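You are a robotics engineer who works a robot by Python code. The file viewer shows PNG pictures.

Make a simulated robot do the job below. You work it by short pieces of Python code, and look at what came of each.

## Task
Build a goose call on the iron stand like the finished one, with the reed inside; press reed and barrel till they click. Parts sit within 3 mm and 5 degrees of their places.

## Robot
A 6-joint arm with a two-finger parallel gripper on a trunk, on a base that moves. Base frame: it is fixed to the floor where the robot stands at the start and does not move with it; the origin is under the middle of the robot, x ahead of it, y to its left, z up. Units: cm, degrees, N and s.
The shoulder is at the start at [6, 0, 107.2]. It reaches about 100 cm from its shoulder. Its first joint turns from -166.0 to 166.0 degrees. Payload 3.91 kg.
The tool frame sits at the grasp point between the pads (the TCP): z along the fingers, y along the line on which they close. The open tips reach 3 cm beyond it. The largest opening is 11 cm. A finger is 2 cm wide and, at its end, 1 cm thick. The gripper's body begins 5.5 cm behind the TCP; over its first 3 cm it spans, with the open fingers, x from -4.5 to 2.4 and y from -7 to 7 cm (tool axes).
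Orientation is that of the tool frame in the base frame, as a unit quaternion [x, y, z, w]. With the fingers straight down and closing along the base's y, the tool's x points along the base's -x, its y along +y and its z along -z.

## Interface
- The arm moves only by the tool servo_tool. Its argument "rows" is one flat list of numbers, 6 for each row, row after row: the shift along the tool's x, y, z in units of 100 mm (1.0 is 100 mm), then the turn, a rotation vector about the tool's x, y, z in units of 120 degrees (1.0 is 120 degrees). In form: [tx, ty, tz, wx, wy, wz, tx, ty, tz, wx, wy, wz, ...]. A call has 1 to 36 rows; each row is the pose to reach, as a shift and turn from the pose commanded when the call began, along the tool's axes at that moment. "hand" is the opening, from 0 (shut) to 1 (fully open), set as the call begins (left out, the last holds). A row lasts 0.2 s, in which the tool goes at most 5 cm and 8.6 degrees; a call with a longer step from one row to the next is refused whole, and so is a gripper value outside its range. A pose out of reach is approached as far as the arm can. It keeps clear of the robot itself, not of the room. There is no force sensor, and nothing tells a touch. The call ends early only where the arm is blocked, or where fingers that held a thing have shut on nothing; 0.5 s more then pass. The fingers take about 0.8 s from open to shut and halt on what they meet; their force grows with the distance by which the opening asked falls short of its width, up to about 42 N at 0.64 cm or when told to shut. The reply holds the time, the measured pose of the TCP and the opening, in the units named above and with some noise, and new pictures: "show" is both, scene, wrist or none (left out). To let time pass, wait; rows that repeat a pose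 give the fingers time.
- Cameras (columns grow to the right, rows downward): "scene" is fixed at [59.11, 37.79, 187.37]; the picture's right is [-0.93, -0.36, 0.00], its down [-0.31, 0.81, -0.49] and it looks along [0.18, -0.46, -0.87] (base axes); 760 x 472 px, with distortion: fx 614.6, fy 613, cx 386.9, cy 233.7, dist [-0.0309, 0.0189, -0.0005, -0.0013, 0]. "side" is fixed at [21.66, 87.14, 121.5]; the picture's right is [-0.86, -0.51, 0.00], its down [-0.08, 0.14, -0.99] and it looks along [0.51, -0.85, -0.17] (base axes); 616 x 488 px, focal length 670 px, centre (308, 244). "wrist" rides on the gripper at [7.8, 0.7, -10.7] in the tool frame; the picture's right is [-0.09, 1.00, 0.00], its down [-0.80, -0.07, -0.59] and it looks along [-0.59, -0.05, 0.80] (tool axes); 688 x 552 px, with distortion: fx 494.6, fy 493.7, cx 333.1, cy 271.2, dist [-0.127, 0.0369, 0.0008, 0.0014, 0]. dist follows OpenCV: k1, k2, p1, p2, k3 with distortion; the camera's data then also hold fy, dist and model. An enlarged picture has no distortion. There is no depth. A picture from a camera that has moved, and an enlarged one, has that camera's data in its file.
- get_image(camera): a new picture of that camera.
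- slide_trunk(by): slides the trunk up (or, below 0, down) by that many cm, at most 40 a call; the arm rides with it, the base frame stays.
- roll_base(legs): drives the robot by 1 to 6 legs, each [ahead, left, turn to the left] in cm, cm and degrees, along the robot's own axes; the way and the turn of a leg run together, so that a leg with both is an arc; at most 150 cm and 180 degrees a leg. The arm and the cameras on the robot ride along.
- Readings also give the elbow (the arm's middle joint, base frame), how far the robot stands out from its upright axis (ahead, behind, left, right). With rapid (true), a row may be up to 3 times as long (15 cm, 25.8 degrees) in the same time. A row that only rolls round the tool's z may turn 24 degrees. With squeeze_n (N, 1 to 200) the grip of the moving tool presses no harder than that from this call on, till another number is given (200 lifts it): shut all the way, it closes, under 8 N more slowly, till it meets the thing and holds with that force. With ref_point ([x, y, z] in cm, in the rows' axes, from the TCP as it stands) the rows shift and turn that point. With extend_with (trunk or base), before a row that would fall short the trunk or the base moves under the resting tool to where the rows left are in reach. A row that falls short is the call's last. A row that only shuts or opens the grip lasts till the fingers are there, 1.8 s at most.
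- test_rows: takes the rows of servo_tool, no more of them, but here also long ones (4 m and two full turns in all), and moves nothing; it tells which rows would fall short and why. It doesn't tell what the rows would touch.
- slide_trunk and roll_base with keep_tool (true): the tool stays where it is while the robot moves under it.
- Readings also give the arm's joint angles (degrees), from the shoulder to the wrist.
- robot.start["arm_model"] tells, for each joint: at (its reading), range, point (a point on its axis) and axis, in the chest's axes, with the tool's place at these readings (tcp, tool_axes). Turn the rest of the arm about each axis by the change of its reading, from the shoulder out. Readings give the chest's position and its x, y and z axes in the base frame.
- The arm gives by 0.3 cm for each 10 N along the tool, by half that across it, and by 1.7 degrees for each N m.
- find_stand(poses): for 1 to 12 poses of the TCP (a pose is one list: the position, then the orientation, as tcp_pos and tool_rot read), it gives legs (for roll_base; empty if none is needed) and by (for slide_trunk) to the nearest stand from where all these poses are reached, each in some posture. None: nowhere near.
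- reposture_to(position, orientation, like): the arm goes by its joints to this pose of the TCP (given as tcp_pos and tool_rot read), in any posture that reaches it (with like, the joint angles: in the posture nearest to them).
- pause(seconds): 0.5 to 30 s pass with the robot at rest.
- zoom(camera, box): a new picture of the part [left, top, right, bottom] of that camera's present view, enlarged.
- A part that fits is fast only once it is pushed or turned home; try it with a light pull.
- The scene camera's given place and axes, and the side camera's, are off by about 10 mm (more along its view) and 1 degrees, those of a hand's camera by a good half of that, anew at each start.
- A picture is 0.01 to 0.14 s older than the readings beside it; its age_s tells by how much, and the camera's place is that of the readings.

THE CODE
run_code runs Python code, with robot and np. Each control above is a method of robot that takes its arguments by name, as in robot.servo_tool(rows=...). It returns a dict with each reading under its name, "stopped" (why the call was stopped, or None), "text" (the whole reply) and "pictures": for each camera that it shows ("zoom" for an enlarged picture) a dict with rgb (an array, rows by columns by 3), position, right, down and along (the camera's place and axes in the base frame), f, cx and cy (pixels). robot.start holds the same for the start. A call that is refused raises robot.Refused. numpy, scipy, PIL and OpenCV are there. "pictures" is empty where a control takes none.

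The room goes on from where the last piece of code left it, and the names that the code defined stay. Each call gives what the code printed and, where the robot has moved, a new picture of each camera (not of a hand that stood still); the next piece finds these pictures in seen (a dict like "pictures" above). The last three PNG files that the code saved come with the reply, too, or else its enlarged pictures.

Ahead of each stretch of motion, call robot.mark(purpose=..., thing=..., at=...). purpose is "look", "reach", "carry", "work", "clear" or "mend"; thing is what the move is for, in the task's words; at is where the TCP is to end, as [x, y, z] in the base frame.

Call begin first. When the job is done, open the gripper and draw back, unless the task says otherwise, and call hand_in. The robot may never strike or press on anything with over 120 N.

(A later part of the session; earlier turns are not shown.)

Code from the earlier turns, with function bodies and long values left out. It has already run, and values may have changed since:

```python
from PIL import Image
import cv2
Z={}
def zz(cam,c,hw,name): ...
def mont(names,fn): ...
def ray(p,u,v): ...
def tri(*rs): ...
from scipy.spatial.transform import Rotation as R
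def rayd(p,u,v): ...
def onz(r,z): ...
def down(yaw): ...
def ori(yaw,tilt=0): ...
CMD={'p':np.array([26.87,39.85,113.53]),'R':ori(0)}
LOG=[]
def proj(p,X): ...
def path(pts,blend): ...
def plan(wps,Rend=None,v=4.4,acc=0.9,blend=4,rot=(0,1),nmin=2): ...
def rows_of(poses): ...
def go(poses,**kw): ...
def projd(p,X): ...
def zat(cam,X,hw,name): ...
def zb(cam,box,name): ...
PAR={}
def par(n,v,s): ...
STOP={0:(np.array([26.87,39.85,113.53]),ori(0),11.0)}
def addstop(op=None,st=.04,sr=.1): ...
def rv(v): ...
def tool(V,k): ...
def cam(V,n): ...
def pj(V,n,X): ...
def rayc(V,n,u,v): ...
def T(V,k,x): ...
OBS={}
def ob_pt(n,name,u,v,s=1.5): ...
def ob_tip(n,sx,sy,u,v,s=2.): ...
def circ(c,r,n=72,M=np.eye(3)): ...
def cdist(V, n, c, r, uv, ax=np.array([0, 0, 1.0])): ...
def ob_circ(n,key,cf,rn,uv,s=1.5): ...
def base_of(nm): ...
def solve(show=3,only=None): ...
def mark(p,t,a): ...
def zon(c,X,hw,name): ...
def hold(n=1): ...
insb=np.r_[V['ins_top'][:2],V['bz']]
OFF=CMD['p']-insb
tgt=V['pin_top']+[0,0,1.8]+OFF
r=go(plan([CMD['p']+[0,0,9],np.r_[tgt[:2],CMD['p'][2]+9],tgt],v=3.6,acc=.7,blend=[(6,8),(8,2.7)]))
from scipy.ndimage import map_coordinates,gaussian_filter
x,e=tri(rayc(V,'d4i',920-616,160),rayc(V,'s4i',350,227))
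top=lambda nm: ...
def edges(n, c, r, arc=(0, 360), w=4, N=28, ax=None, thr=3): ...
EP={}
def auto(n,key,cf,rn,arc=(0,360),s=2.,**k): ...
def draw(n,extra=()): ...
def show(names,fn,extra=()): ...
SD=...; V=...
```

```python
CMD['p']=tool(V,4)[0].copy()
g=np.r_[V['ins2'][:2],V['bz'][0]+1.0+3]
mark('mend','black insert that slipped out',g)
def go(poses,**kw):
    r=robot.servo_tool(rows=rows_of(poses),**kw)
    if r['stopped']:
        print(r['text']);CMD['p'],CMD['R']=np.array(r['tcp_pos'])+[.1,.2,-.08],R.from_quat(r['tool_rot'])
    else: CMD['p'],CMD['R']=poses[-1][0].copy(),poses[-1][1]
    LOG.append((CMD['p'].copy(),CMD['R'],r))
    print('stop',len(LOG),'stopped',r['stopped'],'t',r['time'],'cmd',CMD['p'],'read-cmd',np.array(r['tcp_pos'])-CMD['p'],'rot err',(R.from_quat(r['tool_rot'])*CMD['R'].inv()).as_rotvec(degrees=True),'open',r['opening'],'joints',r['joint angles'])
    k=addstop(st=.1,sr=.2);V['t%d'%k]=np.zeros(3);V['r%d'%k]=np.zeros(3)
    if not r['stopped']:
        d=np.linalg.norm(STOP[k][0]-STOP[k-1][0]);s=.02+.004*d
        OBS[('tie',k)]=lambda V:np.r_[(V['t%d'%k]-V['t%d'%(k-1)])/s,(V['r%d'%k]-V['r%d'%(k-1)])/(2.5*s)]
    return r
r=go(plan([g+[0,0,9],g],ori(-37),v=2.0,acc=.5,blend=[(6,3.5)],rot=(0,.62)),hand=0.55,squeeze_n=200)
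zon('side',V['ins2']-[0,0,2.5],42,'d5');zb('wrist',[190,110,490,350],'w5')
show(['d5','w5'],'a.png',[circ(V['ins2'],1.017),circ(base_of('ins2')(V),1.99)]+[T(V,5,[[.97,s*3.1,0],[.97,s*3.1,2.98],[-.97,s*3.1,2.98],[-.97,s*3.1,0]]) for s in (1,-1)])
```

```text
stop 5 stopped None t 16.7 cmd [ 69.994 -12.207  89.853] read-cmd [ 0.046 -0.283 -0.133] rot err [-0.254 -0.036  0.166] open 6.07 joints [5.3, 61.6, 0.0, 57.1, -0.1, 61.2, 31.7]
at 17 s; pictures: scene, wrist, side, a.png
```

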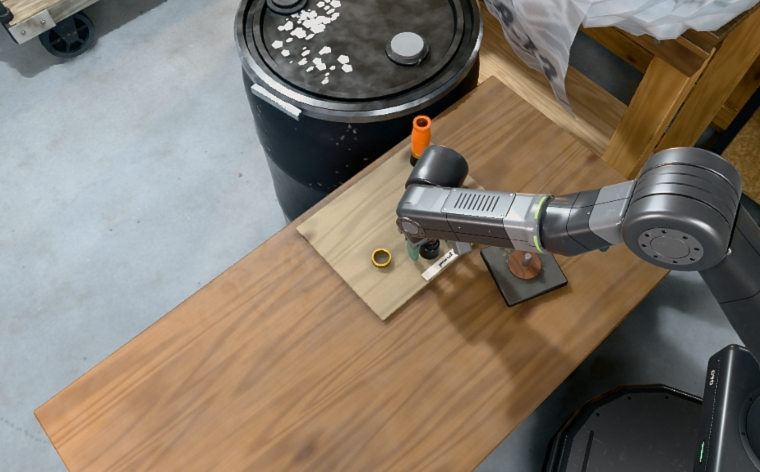

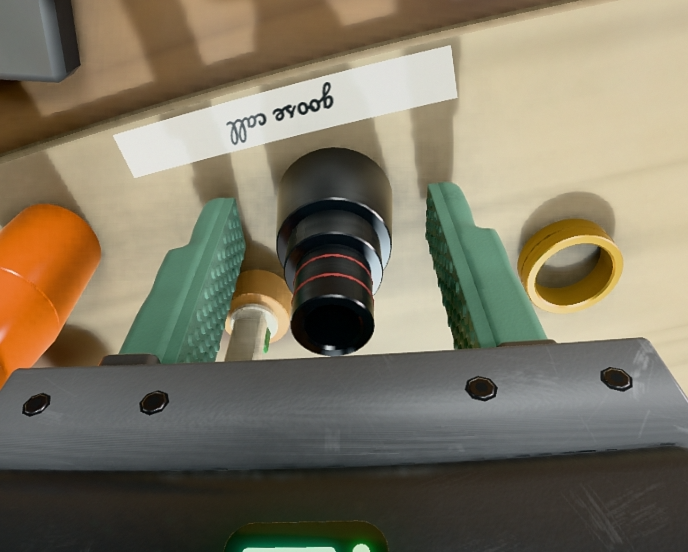

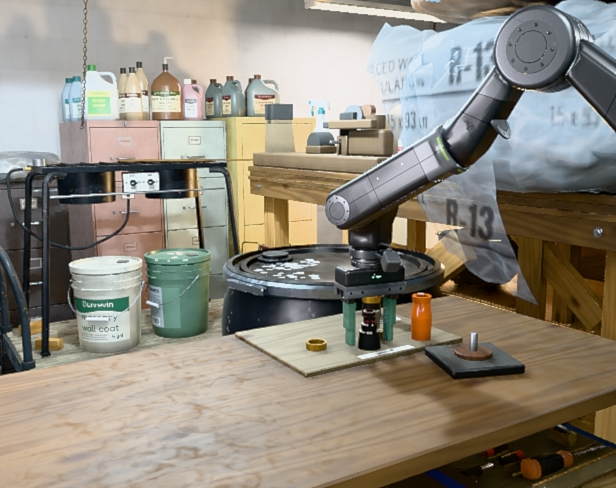

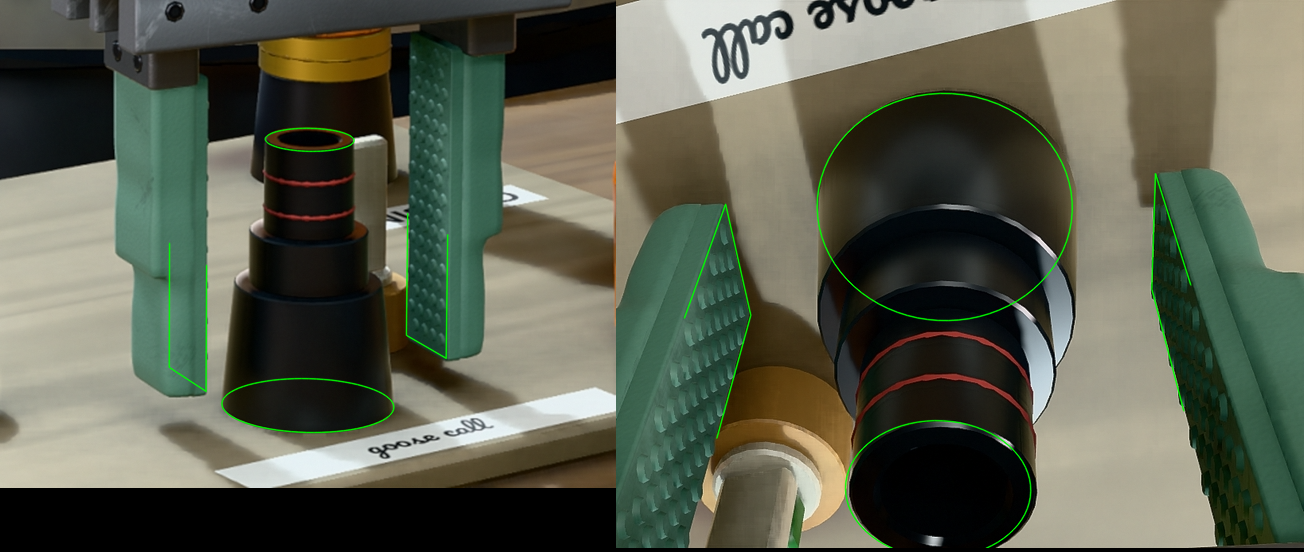

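```python
zb('wrist',[490,195,660,331],'w5band');zb('wrist',[0,30,270,250],'w5lab');zb('wrist',[190,135,480,368],'w5i')
r=go(hold(1),hand=0)
zb('wrist',[190,135,480,368],'w6')
mark('mend','black insert: lift to see that the grip holds',CMD['p']+[0,0,1.5])
r=go(plan([CMD['p']+[0,0,1.5]],v=.8,acc=.4))
zb('wrist',[190,135,480,368],'w7');zon('side',V['ins2']-[0,0,2.5],42,'d7')
show(['w6','w7'],'a.png');show(['d7'],'b.png',[circ(V['ins2']+[0,0,1.5],1.017),circ(base_of('ins2')(V)+[0,0,1.5],1.99)]);show(['w5lab','w5band'],'c.png',[circ(V['band_top'],1.765),circ(base_of('bar_top')(V),1.72),np.array([V['lab1'],V['lab2']])])
```

```text
stop 6 stopped None t 17.9 cmd [ 69.994 -12.207  89.853] read-cmd [ 0.056 -0.263 -0.113] rot err [-0.072  0.145  0.058] open 3.6 joints [5.3, 61.6, 0.0, 57.0, -0.1, 61.4, 31.7]
stop 7 stopped None t 19.0 cmd [ 69.994 -12.207  91.353] read-cmd [-0.014 -0.253 -0.063] rot err [-0.072  0.145  0.058] open 3.6 joints [5.2, 60.4, 0.0, 56.7, -0.1, 62.9, 31.7]
at 19 s; pictures: scene, wrist, side, a.png, b.png, c.png
```

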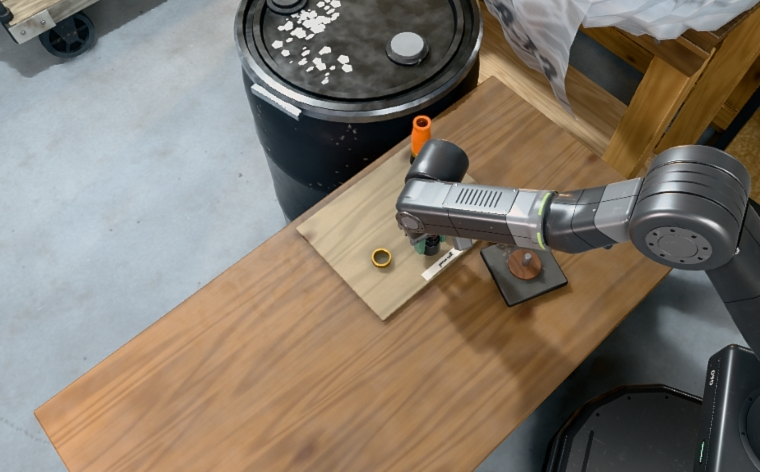

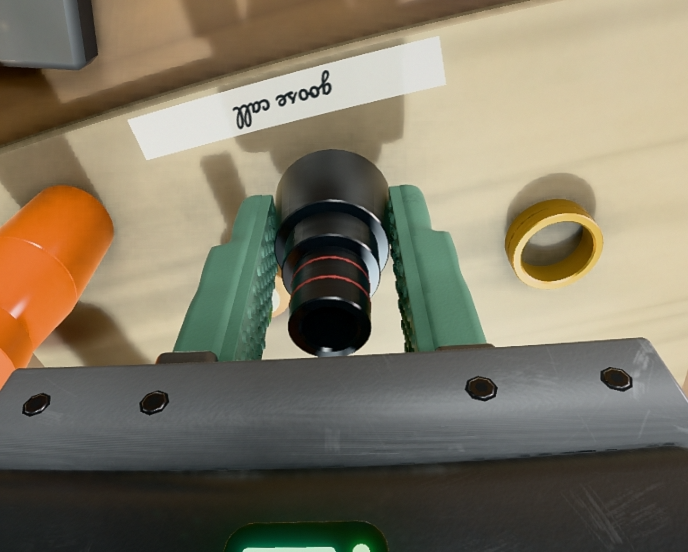

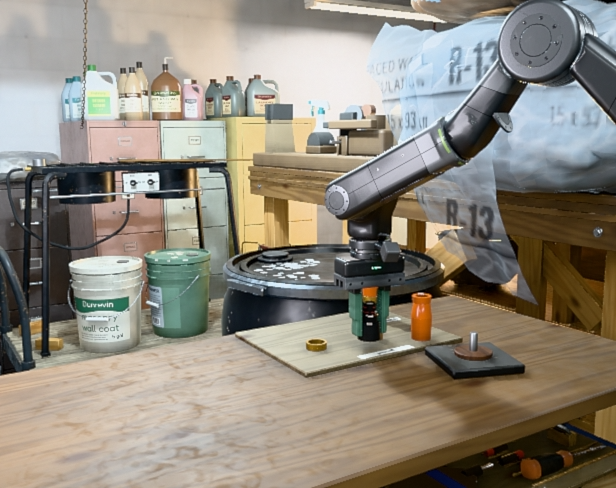

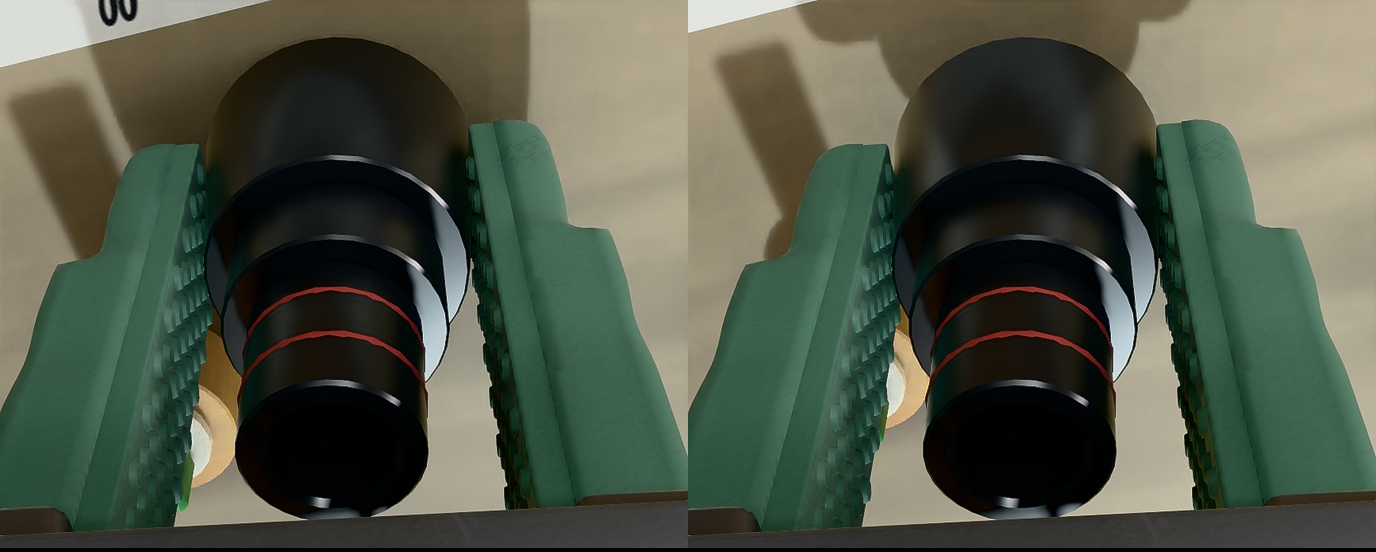

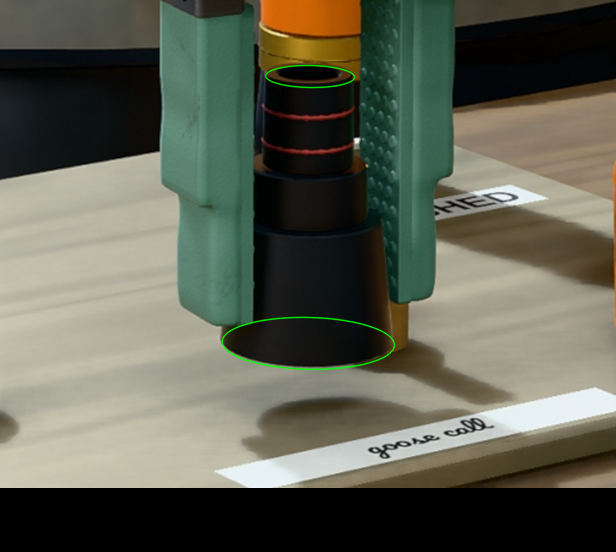

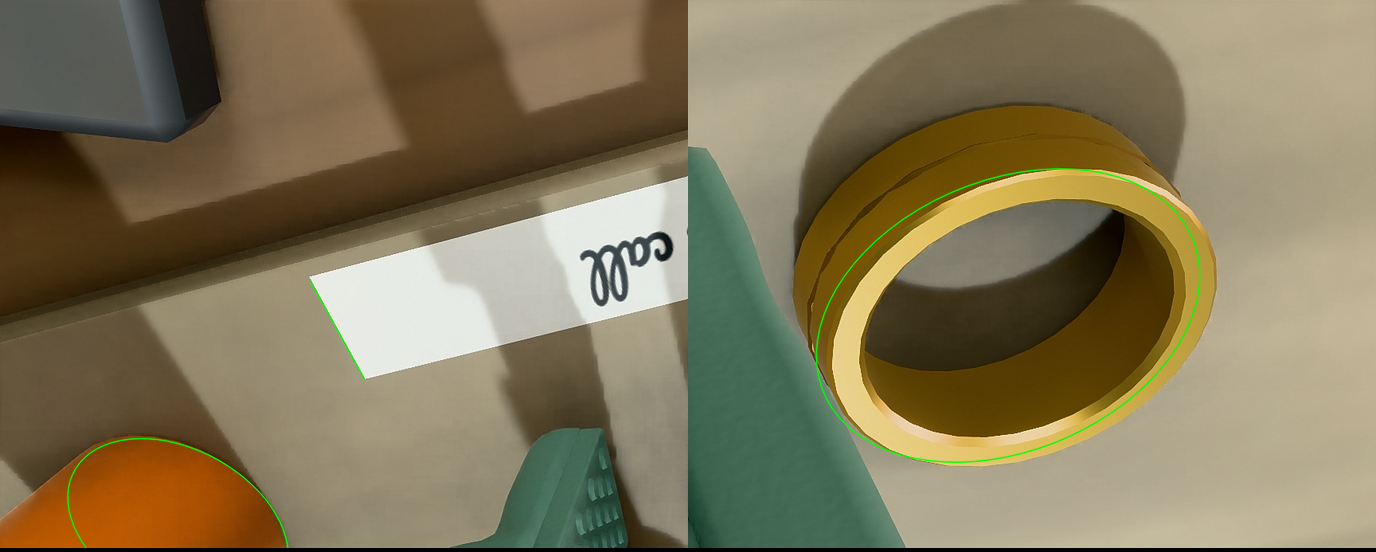

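```python
ob_pt('w5lab','lab1',365,379,2);ob_pt('w5lab','lab2',310,276,2)
for a in [('d5',-1,-1,406,336),('d5',1,-1,447,359),('d5',1,1,206,393)]: ob_tip(*a)
ob_circ('w5band','band',top('band_top'),'r_band',[(529,275),(290,466),(143,360)],4)
V,SD=solve(2.5)
for it in range(2):
    auto('w5band','band',top('band_top'),'r_band',(95,265),s=5,w=8);auto('w5band','bandb',base_of('band_top'),'r_band',(-80,80),s=8,w=8)
    auto('w5i','bell',base_of('ins2'),'r_bell',(-80,80),w=6);auto('w5i','ten',top('ins2'),'r_ten',(95,265),w=7,s=3);auto('w5lab','barb',base_of('bar_top'),'r_barb',(-80,80),w=6,s=3)
    V,SD=solve(2.5)
for n in ('wrist_t','wrist_r','t1','t2','t4','t5','r5','pin_top','band_top','bar_top','hold','bz','ins2'): print(n,V[n],SD[n])
tgt=V['pin_top']+[0,0,1.2+4]-V['t7']
mark('carry','black insert onto the iron stand',tgt-[0,0,4.2])
r=go(plan([np.r_[CMD['p'][:2],tgt[2]+.8],tgt+[0,0,.8],tgt],v=2.4,acc=.5,blend=[(4.5,7),(4,.8)]))
zon('side',V['pin_top']+[0,0,2],52,'d8');zon('scene',V['pin_top']-[0,0,1],50,'s8');zb('wrist',[160,40,520,365],'w8')
ex=[circ(V['pin_top'],.55),circ(T(V,8,[0,0,4]),1.99),circ(T(V,8,[0,0,4-6.36]),1.017)]
show(['d8','w8'],'a.png',ex);show(['s8'],'b.png',ex);show(['ref_pin_side','ref_pin_scene'],'c.png',ex[:1])
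```

```text
res ('w1f', 'tip', -1, 1) [0.304 2.682]
cost 49.25346798475604
res ('w1f', 'tip', -1, 1) [0.28  2.713]
cost 54.49218990747788
res ('w1f', 'tip', -1, 1) [0.28  2.717]
res ('w5i', 'bell') (np.float64(0.594240866961192), np.float64(2.6641452784900004))
cost 57.7302512923998
wrist_t [ 0.138  0.005 -0.678] [0.041 0.045 0.058]
wrist_r [ 0.152 -0.421 -0.439] [0.14  0.134 0.094]
t1 [-0.014  0.031 -0.003] [0.042 0.04  0.04 ]
t2 [-0.004  0.008  0.057] [0.044 0.04  0.041]
t4 [0.061 0.056 0.024] [0.071 0.062 0.049]
t5 [ 0.013 -0.045 -0.053] [0.046 0.043 0.042]
r5 [-0.055 -0.008  0.022] [0.1   0.098 0.097]
pin_top [ 52.903 -14.99   90.312] [0.088 0.095 0.068]
band_top [77.539 -7.223 87.012] [0.042 0.042 0.054]
bar_top [ 64.22  -21.258  93.647] [0.061 0.062 0.05 ]
hold [ 71.187 -17.229  90.932] [ 0.047  0.049 50.   ]
bz [85.881] [0.053]
ins2 [ 70.    -12.169  92.232] [0.046 0.046 0.05 ]
stop 8 stopped None t 22.1 cmd [ 52.892 -14.951  95.558] read-cmd [-0.092 -0.299  0.092] rot err [-0.072  0.145  0.058] open 3.6 joints [10.4, 40.7, 0.0, 89.2, -0.1, 50.1, 26.5]
at 22 s; pictures: scene, wrist, side, a.png, b.png, c.png
```

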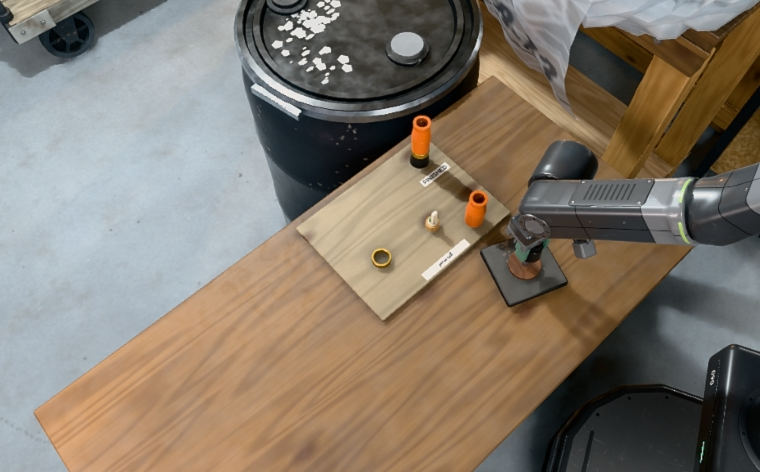

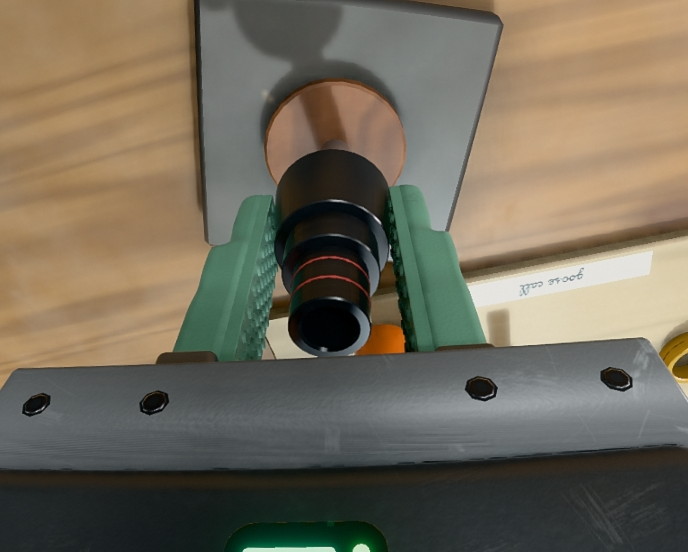

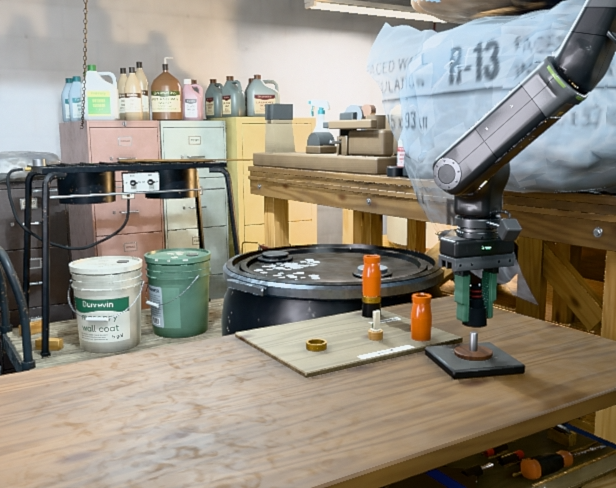

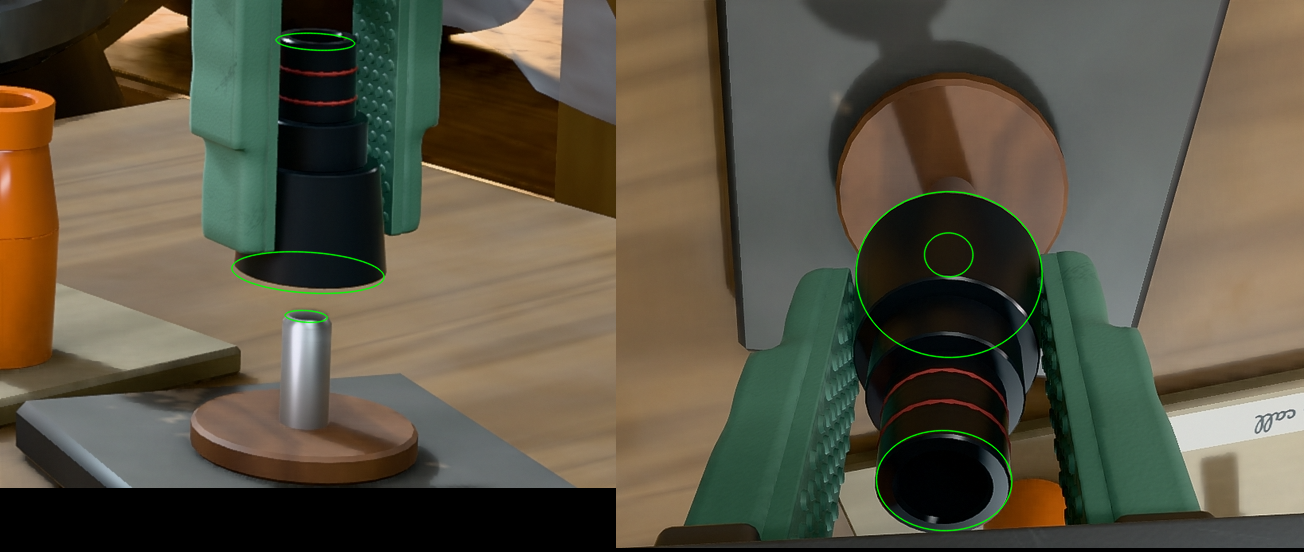

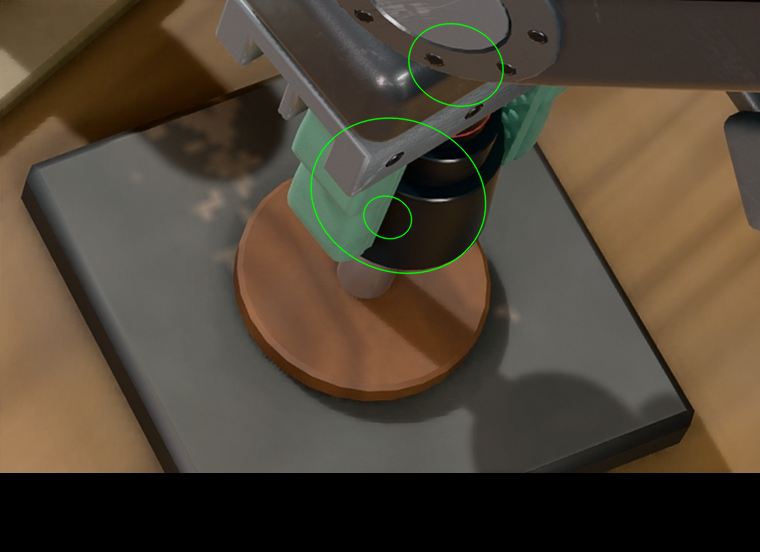

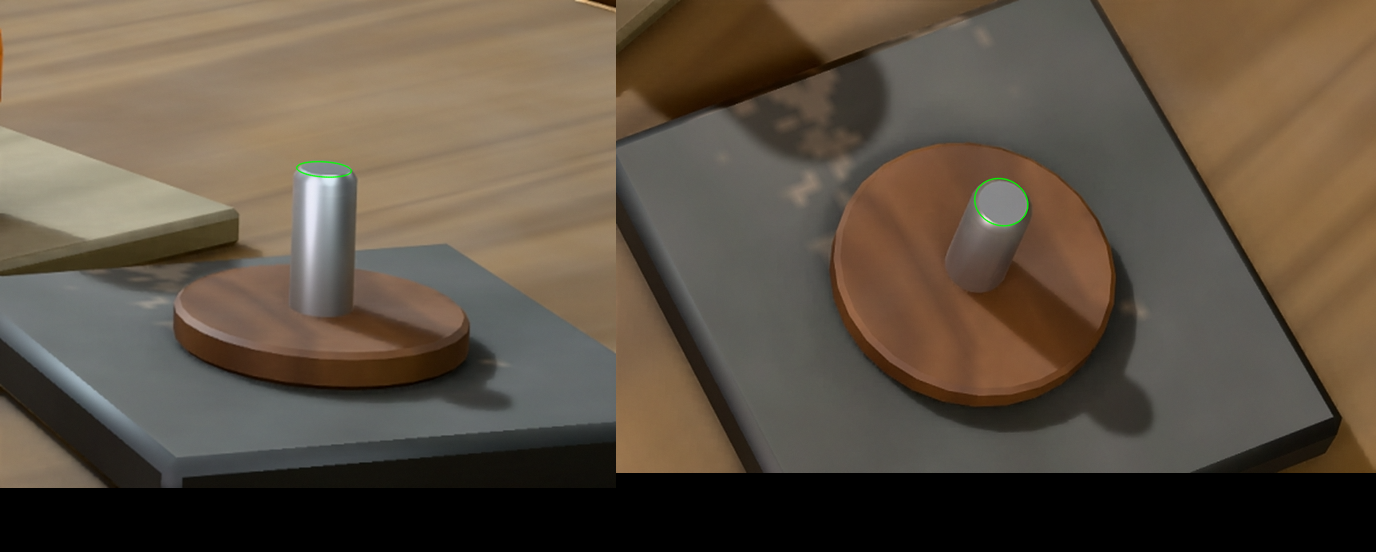

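```python
par('hb',[0,0,4],.2);par('z_disc',87.3,1);par('z_plate',86.55,1);par('r_disc',3.03,.3);par('r_pin',.65,.1)
V={n:PAR[n][0] for n in PAR}
at=lambda nm,z:(lambda V:np.r_[V[nm][:2],V[z]])
ob_circ('ref_pin_side','disc',at('pin_top','z_plate'),'r_disc',[(174,330),(468,348),(330,387)])
ob_circ('ref_pin_side','pinb',at('pin_top','z_disc'),'r_pin',[(290,307),(353,309),(322,317)])
V,SD=solve(3,only=['z_disc','z_plate','r_disc','r_pin'])
for it in range(2):
    for n in ('ref_pin_side','ref_pin_scene','w8'):
        auto(n,'disc',at('pin_top','z_plate'),'r_disc',(-80,80),w=6);auto(n,'pinb',at('pin_top','z_disc'),'r_pin',(-60,60),w=5,N=12,thr=1.5)
    for n in ('d8','w8'): auto(n,'hb',lambda V:T(V,8,V['hb']),'r_bell',(-75,75),w=7)
    auto('s8','hb',lambda V:T(V,8,V['hb']),'r_bell',(-5,80),w=7)
    for n in ('d7','w7'): auto(n,'hb',lambda V:T(V,7,V['hb']),'r_bell',(-75,75),w=5)
    V,SD=solve(2.8)
for n in ('t8','r8','hb','pin_top','z_disc','z_plate','r_disc','r_pin'): print(n,V[n],SD[n])
print(T(V,8,V['hb']),T(V,8,V['hb'])-V['pin_top'])
show(['d8','w8'],'a.png');show(['s8'],'b.png');show(['ref_pin_side','ref_pin_scene'],'c.png')
```

```text
cost 56.67622173894105
res ('d7', 'hb') (np.float64(0.6550428610033882), np.float64(2.9306116487352685))
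cost 102.06537423002578
cost 107.35010650012802
t8 [-0.016 -0.022  0.041] [0.061 0.058 0.047]
r8 [0.118 0.215 0.011] [0.148 0.163 0.157]
hb [-0.008 -0.006  3.925] [0.023 0.012 0.049]
pin_top [ 52.93  -14.928  90.321] [0.063 0.062 0.061]
z_disc [87.353] [0.054]
z_plate [86.605] [0.054]
r_disc [2.922] [0.015]
r_pin [0.665] [0.02]
[ 52.864 -14.974  91.673] [-0.066 -0.046  1.352]
at 22 s; pictures: a.png, b.png, c.png
```

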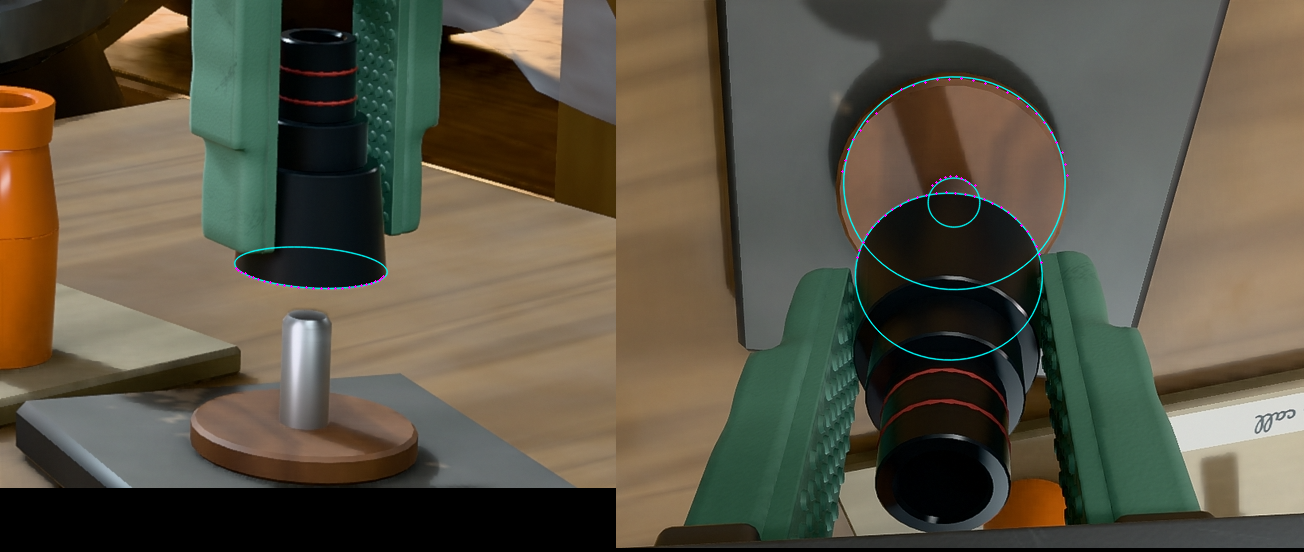

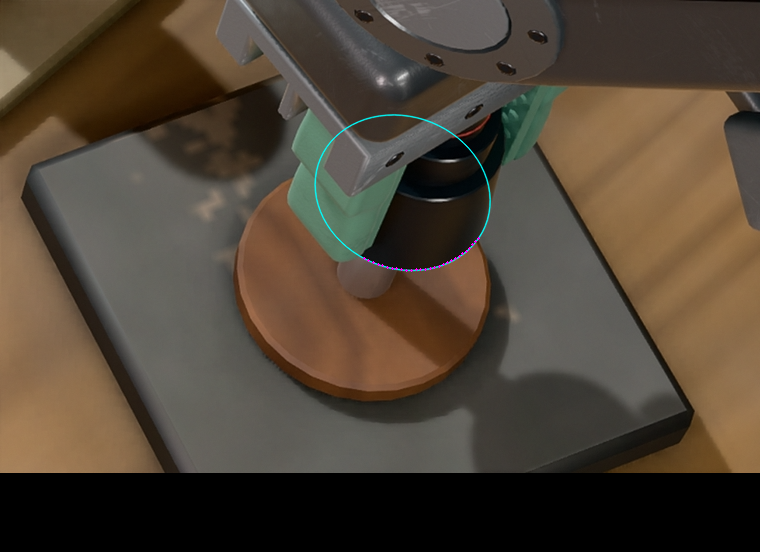

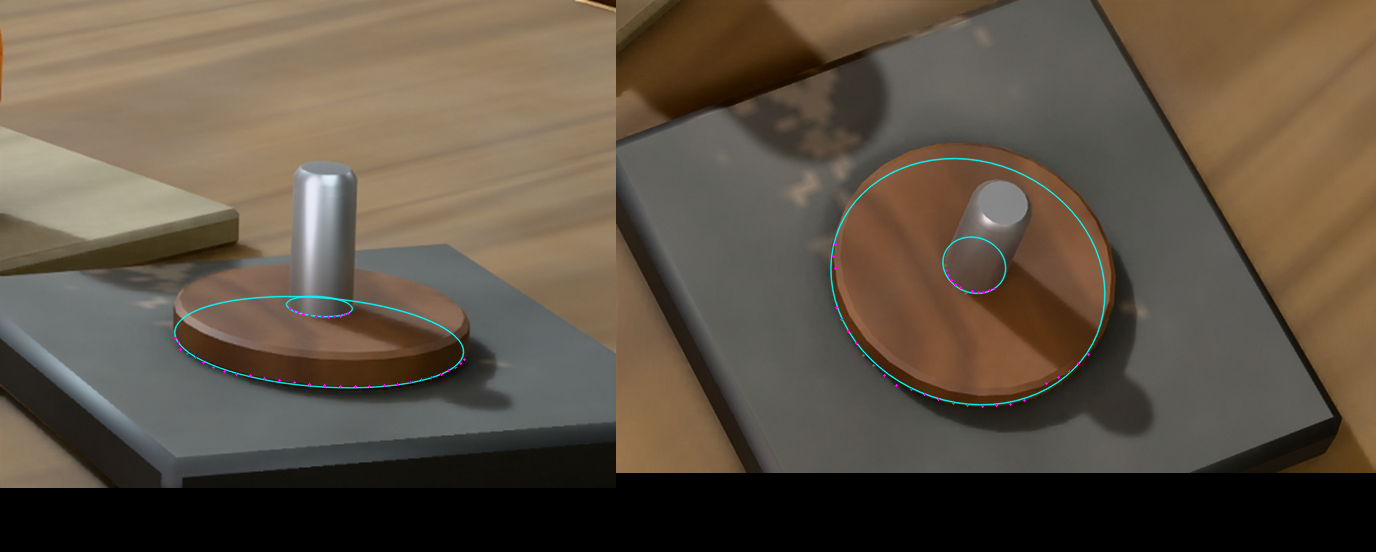

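```python
def search(n,uv,t,w,thr=3):
    t=t/np.linalg.norm(t,axis=1)[:,None];nr=np.c_[t[:,1],-t[:,0]]
    im=gaussian_filter(Z[n]['rgb'].astype(float),(.8,.8,0));s=np.arange(-w-1,w+1.01,.25);out=[]
    for q,m,tt in zip(uv,nr,t):
        pr=0
        for o in (-1.5,0,1.5):
            P=q+s[:,None]*m+o*tt;pr=pr+np.stack([map_coordinates(im[...,k],[P[:,1],P[:,0]],order=1,mode='nearest') for k in range(3)],1)/3
        gr=np.linalg.norm(pr[8:]-pr[:-8],axis=1)/2;i=gr.argmax()
        if gr[i]>thr and 0<i<len(gr)-1: out.append(q+s[i+4]*m)
    return out
UP=lambda V:np.array([0,0,1.])
def sides(n,key,cf,rn,zr,sg=(1,-1),w=4,N=8,s=1.5,axf=UP,thr=2):
    p,M=cam(V,n);c=cf(V);ax=axf(V);e=np.cross(c-p,ax);e/=np.linalg.norm(e);uv=[]
    for q in sg:
        X=c+q*V[rn][0]*e+np.linspace(*zr,N)[:,None]*ax;a=pj(V,n,X);uv+=search(n,a,pj(V,n,X+.01*ax)-a,w,thr)
    uv=np.array(uv);z=Z[n]
    if len(uv)<2: return
    def f(V):
        p,M=cam(V,n);c=cf(V);d=np.c_[(uv[:,0]-z['cx'])/z['f'],(uv[:,1]-z['cy'])/z['f'],np.ones(len(uv))]@M.T
        m=np.cross(d,axf(V));m/=np.linalg.norm(m,axis=1)[:,None]
        return (np.abs(m@(c-p))-V[rn][0])*z['f']/np.linalg.norm(c-p)/s
    OBS[(n,key)]=f;EP[(n,key)]=(uv,cf,rn)
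def drop(n,key): OBS.pop((n,key),None);EP.pop((n,key),None)
drop('w8','disc');drop('d_st','pin_top');drop('s_st','pin_top')
ob_pt('ref_pin_side','pin_top',325.5,168,1.5);ob_pt('ref_pin_scene','pin_top',1003-616,202.5,1.5)
ob_circ('w8','disc',at('pin_top','z_plate'),'r_disc',[(338,72)],1.5)
dt=lambda V:np.r_[V['pin_top'][:2],V['z_disc']-.12]
for it in range(2):
    for n in ('ref_pin_side','ref_pin_scene','d8'): sides(n,'pins',top('pin_top'),'r_pin',(-2.6,-.4))
    auto('ref_pin_scene','disct',dt,'r_disc',(95,265),w=6);auto('w8','discl',dt,'r_disc',(80,110),w=6,N=8);auto('w8','discr',dt,'r_disc',(250,280),w=6,N=8)
    V,SD=solve(2.8)
for n in ('t8','r8','hb','pin_top','z_disc','z_plate','r_disc','r_pin'): print(n,V[n],SD[n])
print(T(V,8,V['hb']),T(V,8,V['hb'])-V['pin_top'])
show(['d8','w8'],'a.png');show(['ref_pin_side','ref_pin_scene'],'c.png')
```

```text
res ('ref_pin_scene', 'disc') (np.float64(1.2482444116654456), np.float64(2.841463709180479))
cost 100.23983074386143
res ('ref_pin_scene', 'disc') (np.float64(1.2463388225159706), np.float64(2.8374808527277153))
cost 100.8146664936302
t8 [-0.012 -0.037  0.02 ] [0.061 0.058 0.046]
r8 [-0.054  0.03   0.004] [0.143 0.142 0.157]
hb [ 0.004 -0.004  3.909] [0.023 0.012 0.048]
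pin_top [ 52.906 -14.935  90.34 ] [0.062 0.061 0.058]
z_disc [87.347] [0.053]
z_plate [86.617] [0.054]
r_disc [2.949] [0.01]
r_pin [0.647] [0.005]
[ 52.873 -14.992  91.668] [-0.033 -0.057  1.328]
at 22 s; pictures: a.png, c.png
```

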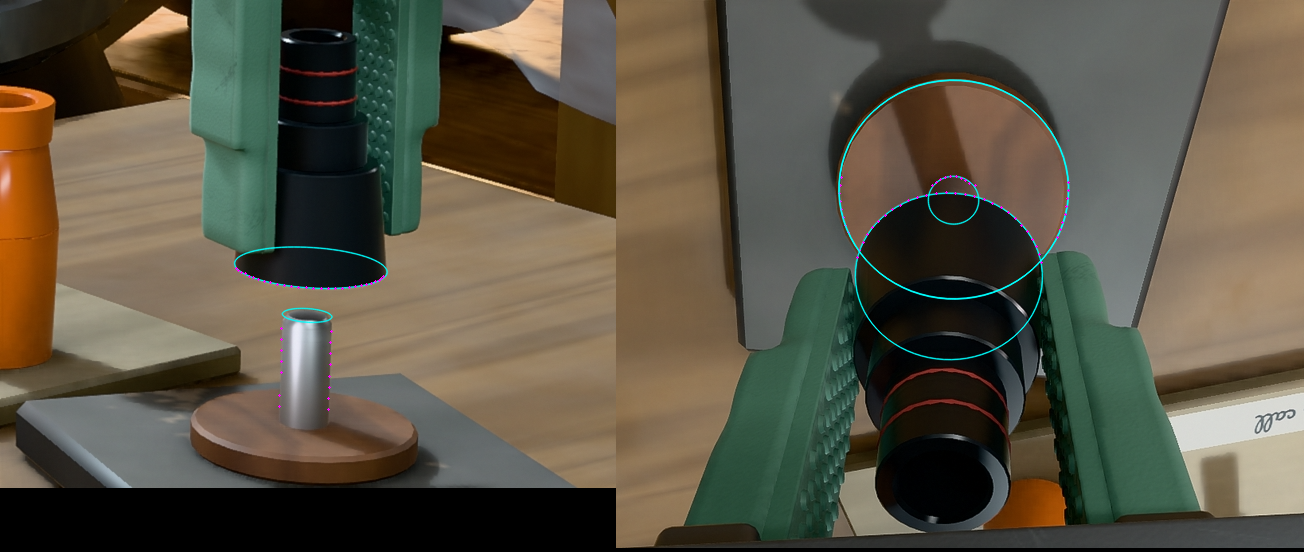

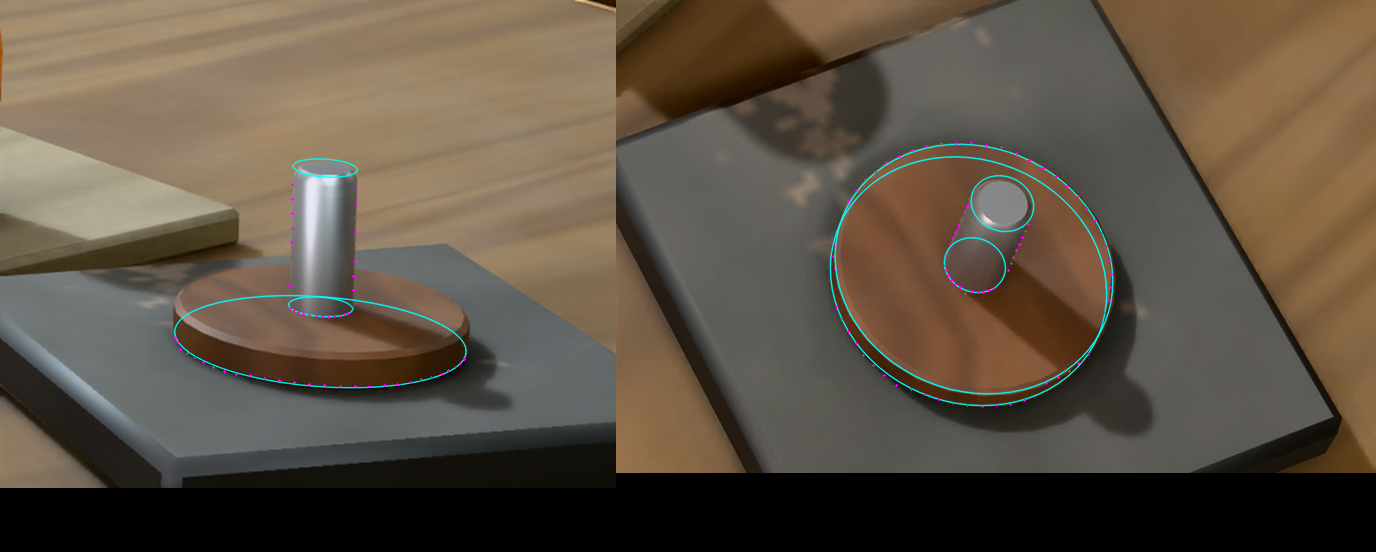

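```python
d=V['pin_top']-T(V,8,V['hb']);dz=V['z_disc'][0]-T(V,8,V['hb'])[2]
tgt=CMD['p']+[d[0],d[1],dz-.02]
mark('carry','black insert onto the iron stand',tgt)
r=go(plan([CMD['p']+[d[0],d[1],-.5],tgt],v=.6,acc=.25,blend=.3))
zon('side',V['pin_top']+[0,0,0],45,'d9');zb('wrist',[160,40,520,365],'w9')
ex=[circ(T(V,9,V['hb']),1.99),circ(T(V,9,V['hb']-[0,0,6.36]),1.017),circ(dt(V),2.95)]
show(['d9','w9'],'a.png',ex)
```

```text
stop 9 stopped None t 24.4 cmd [ 52.925 -14.893  91.217] read-cmd [-0.085 -0.417  0.183] rot err [-0.072  0.145 -0.087] open 3.6 joints [10.3, 45.3, 0.0, 90.2, -0.3, 44.6, 26.9]
at 24 s; pictures: scene, wrist, side, a.png
```

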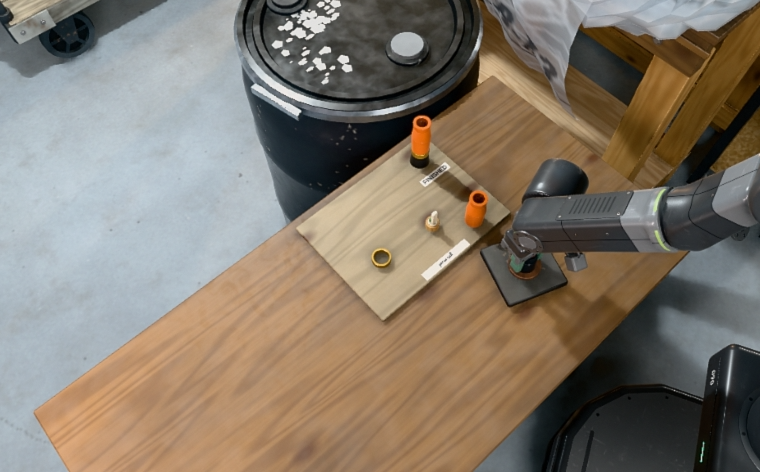

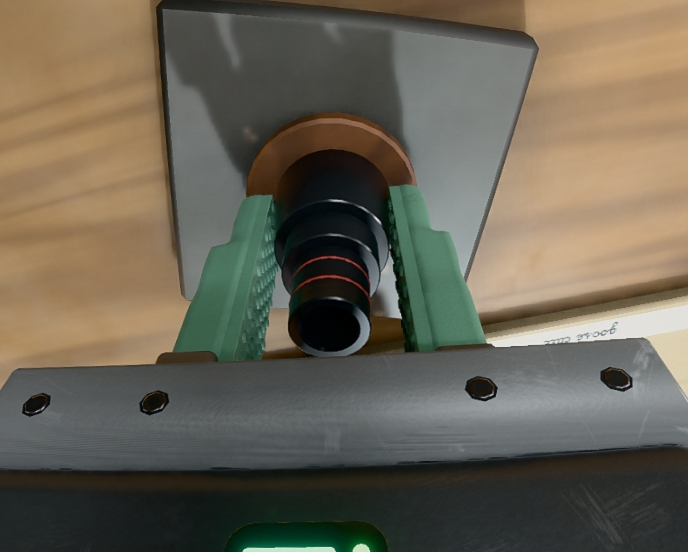

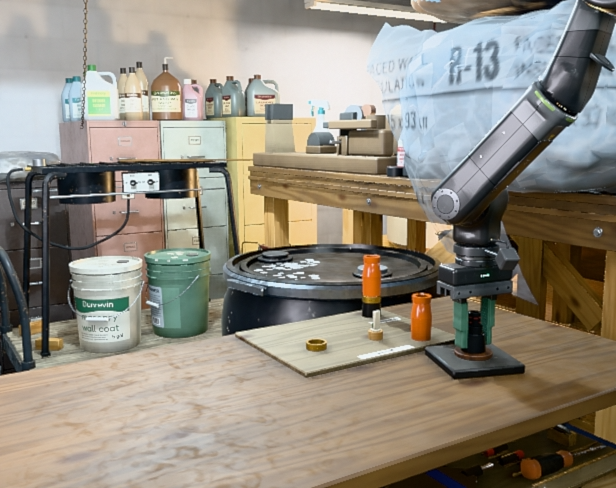

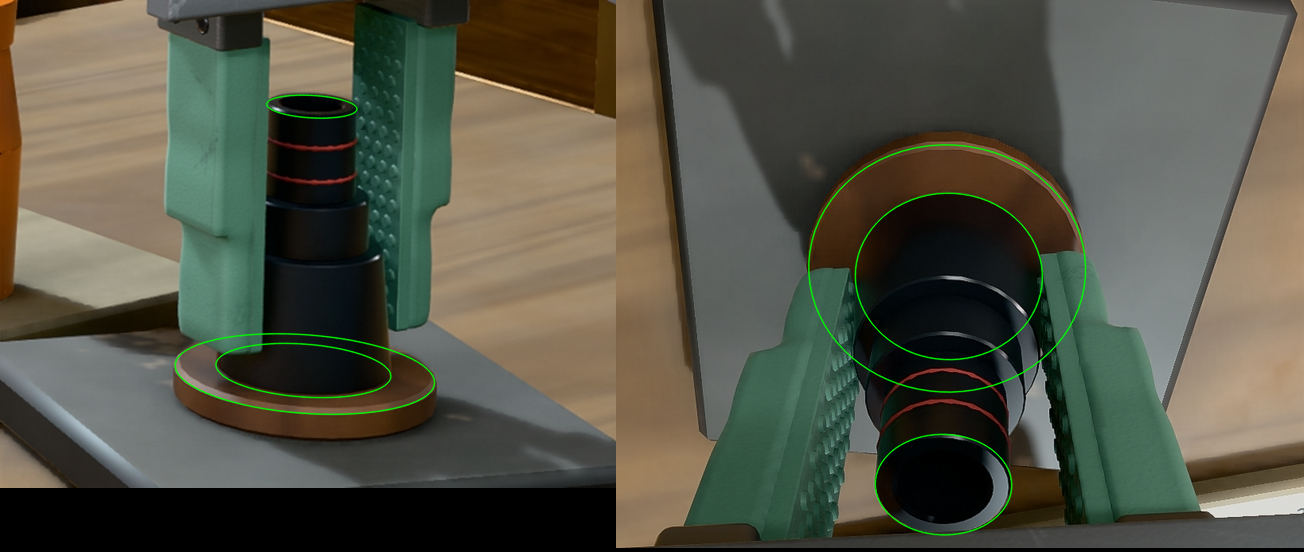

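```python
mark('clear','black insert on the stand',CMD['p'])
r=go(hold(1),hand=0.5)
zb('wrist',[190,110,490,370],'w10')
g=np.r_[V['band_top'][:2],V['bz'][0]+.15+3]-V['t5']*[1,.5,.5]
mark('reach','brass band',g)
r=go(plan([np.r_[CMD['p'][:2],99.3],np.r_[g[:2],97],g],v=3.4,acc=.6,blend=[(3,5),(11,6)]))
zon('side',V['band_top']+[0,0,1],40,'d11');zb('wrist',[190,110,490,350],'w11')
zon('side',V['pin_top']+[0,0,0],42,'d11i');zon('scene',V['pin_top']+[0,0,0],45,'s11i')
ex=[circ(V['band_top'],1.765),circ(base_of('band_top')(V),1.765)]+[T(V,11,[[.97,s*2.85,0],[.97,s*2.85,2.98],[-.97,s*2.85,2.98],[-.97,s*2.85,0]]) for s in (1,-1)]
show(['d11','w11'],'a.png',ex)
H=V['ins_top'][2]-V['bz'][0]
show(['d11i','w10'],'b.png',[circ(at('pin_top','z_disc')(V),1.99),circ(at('pin_top','z_disc')(V)+[0,0,H],1.017)])
```

```text
stop 10 stopped None t 25.1 cmd [ 52.925 -14.893  91.217] read-cmd [ 0.045 -0.257  0.023] rot err [-0.145  0.29   0.058] open 5.5 joints [10.2, 45.4, 0.0, 90.1, -0.3, 44.6, 27.0]
stop 11 stopped None t 28.9 cmd [77.517 -7.204 89.061] read-cmd [-0.067 -0.206 -0.091] rot err [-0.253  0.326 -0.087] open 5.5 joints [0.7, 70.8, 0.0, 38.2, -0.2, 71.1, 36.4]
at 29 s; pictures: scene, wrist, side, a.png, b.png
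```

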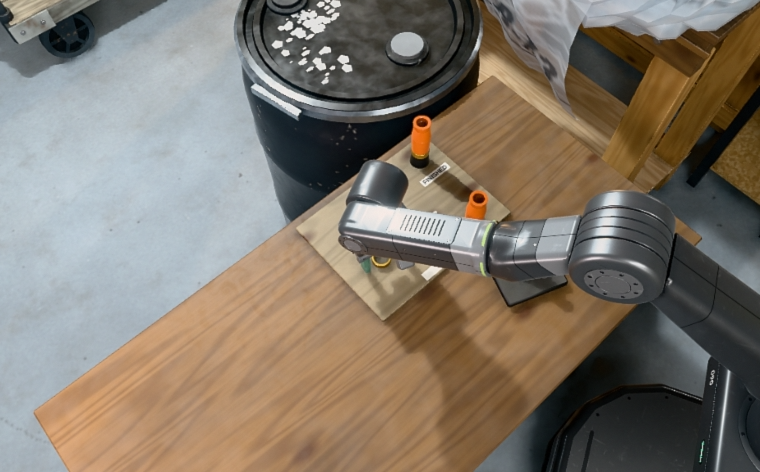

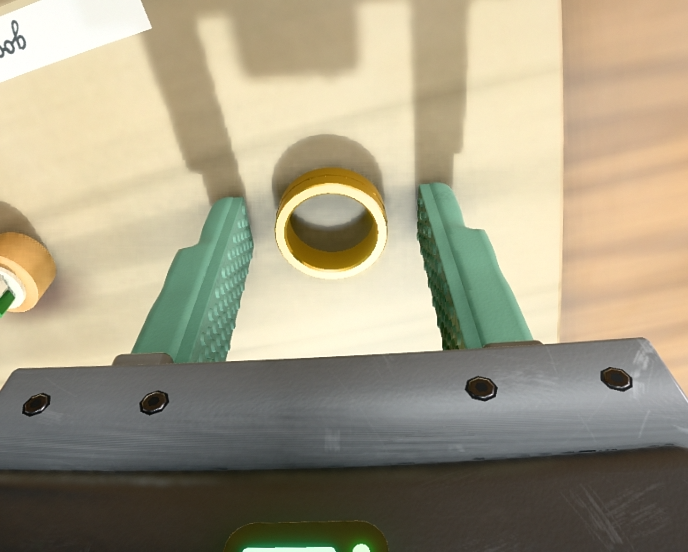

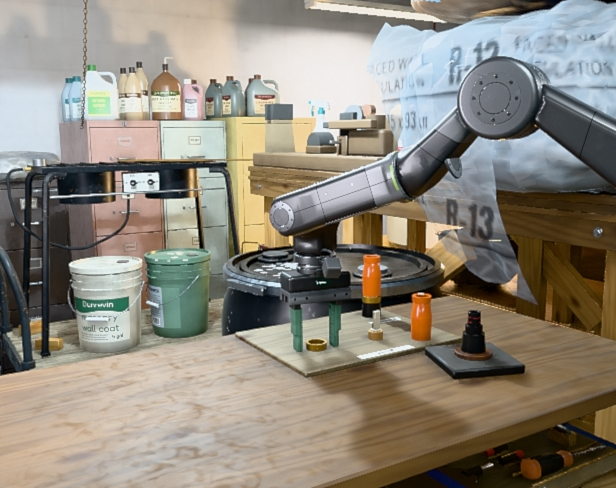

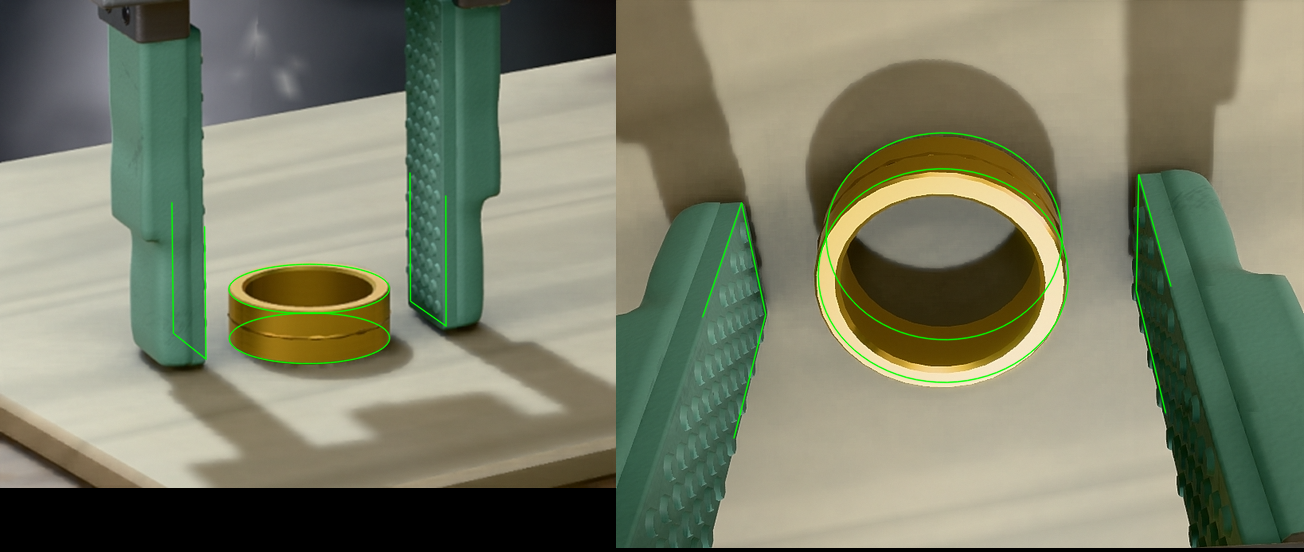

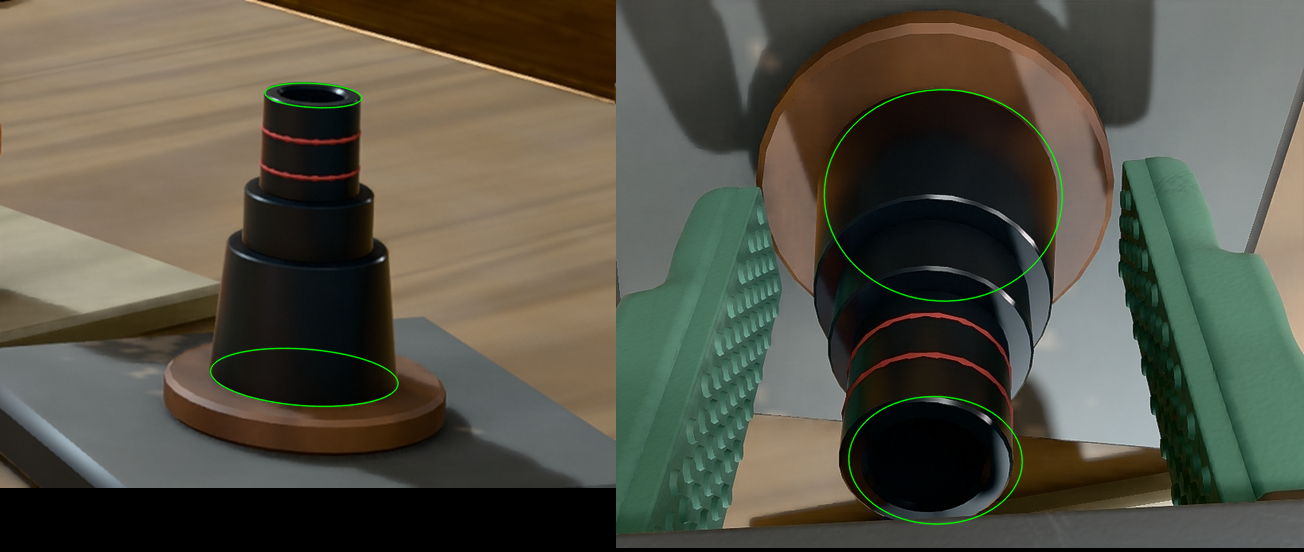

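```python
r=go(hold(1),hand=0)
zb('wrist',[190,110,490,350],'w12')
assert 3.1<r['opening']<3.7
HB=3.15
ax0=V['pin_top'][:2]-[.03,0]
mark('carry','brass band onto the insert',np.r_[ax0,90.25+HB])
r=go(plan([np.r_[CMD['p'][:2],96],np.r_[ax0,99.6],np.r_[ax0,92.1+HB]],v=3.0,acc=.4,blend=[(6,10),(5,1.8)]))
zon('side',V['pin_top']+[0,0,2],40,'d13');zon('scene',V['pin_top']+[0,0,1],45,'s13');zb('wrist',[190,90,490,330],'w13')
ex=[circ(T(V,13,[0,0,HB]),1.765),circ(T(V,13,[0,0,HB-1.17]),1.765),circ(at('pin_top','z_disc')(V)+[0,0,H],1.017)]
show(['d13','w13'],'a.png',ex);show(['s13'],'b.png',ex)
```

```text
stop 12 stopped None t 30.3 cmd [77.517 -7.204 89.061] read-cmd [-0.027 -0.226 -0.111] rot err [-0.217  0.073  0.021] open 3.44 joints [0.6, 70.8, 0.0, 38.3, -0.3, 70.8, 36.5]
stop 13 stopped None t 34.4 cmd [ 52.876 -14.935  95.25 ] read-cmd [-0.096 -0.125 -0.01 ] rot err [-0.217  0.073  0.021] open 3.44 joints [10.2, 40.9, 0.0, 89.6, -0.4, 49.4, 27.1]
at 34 s; pictures: scene, wrist, side, a.png, b.png
```

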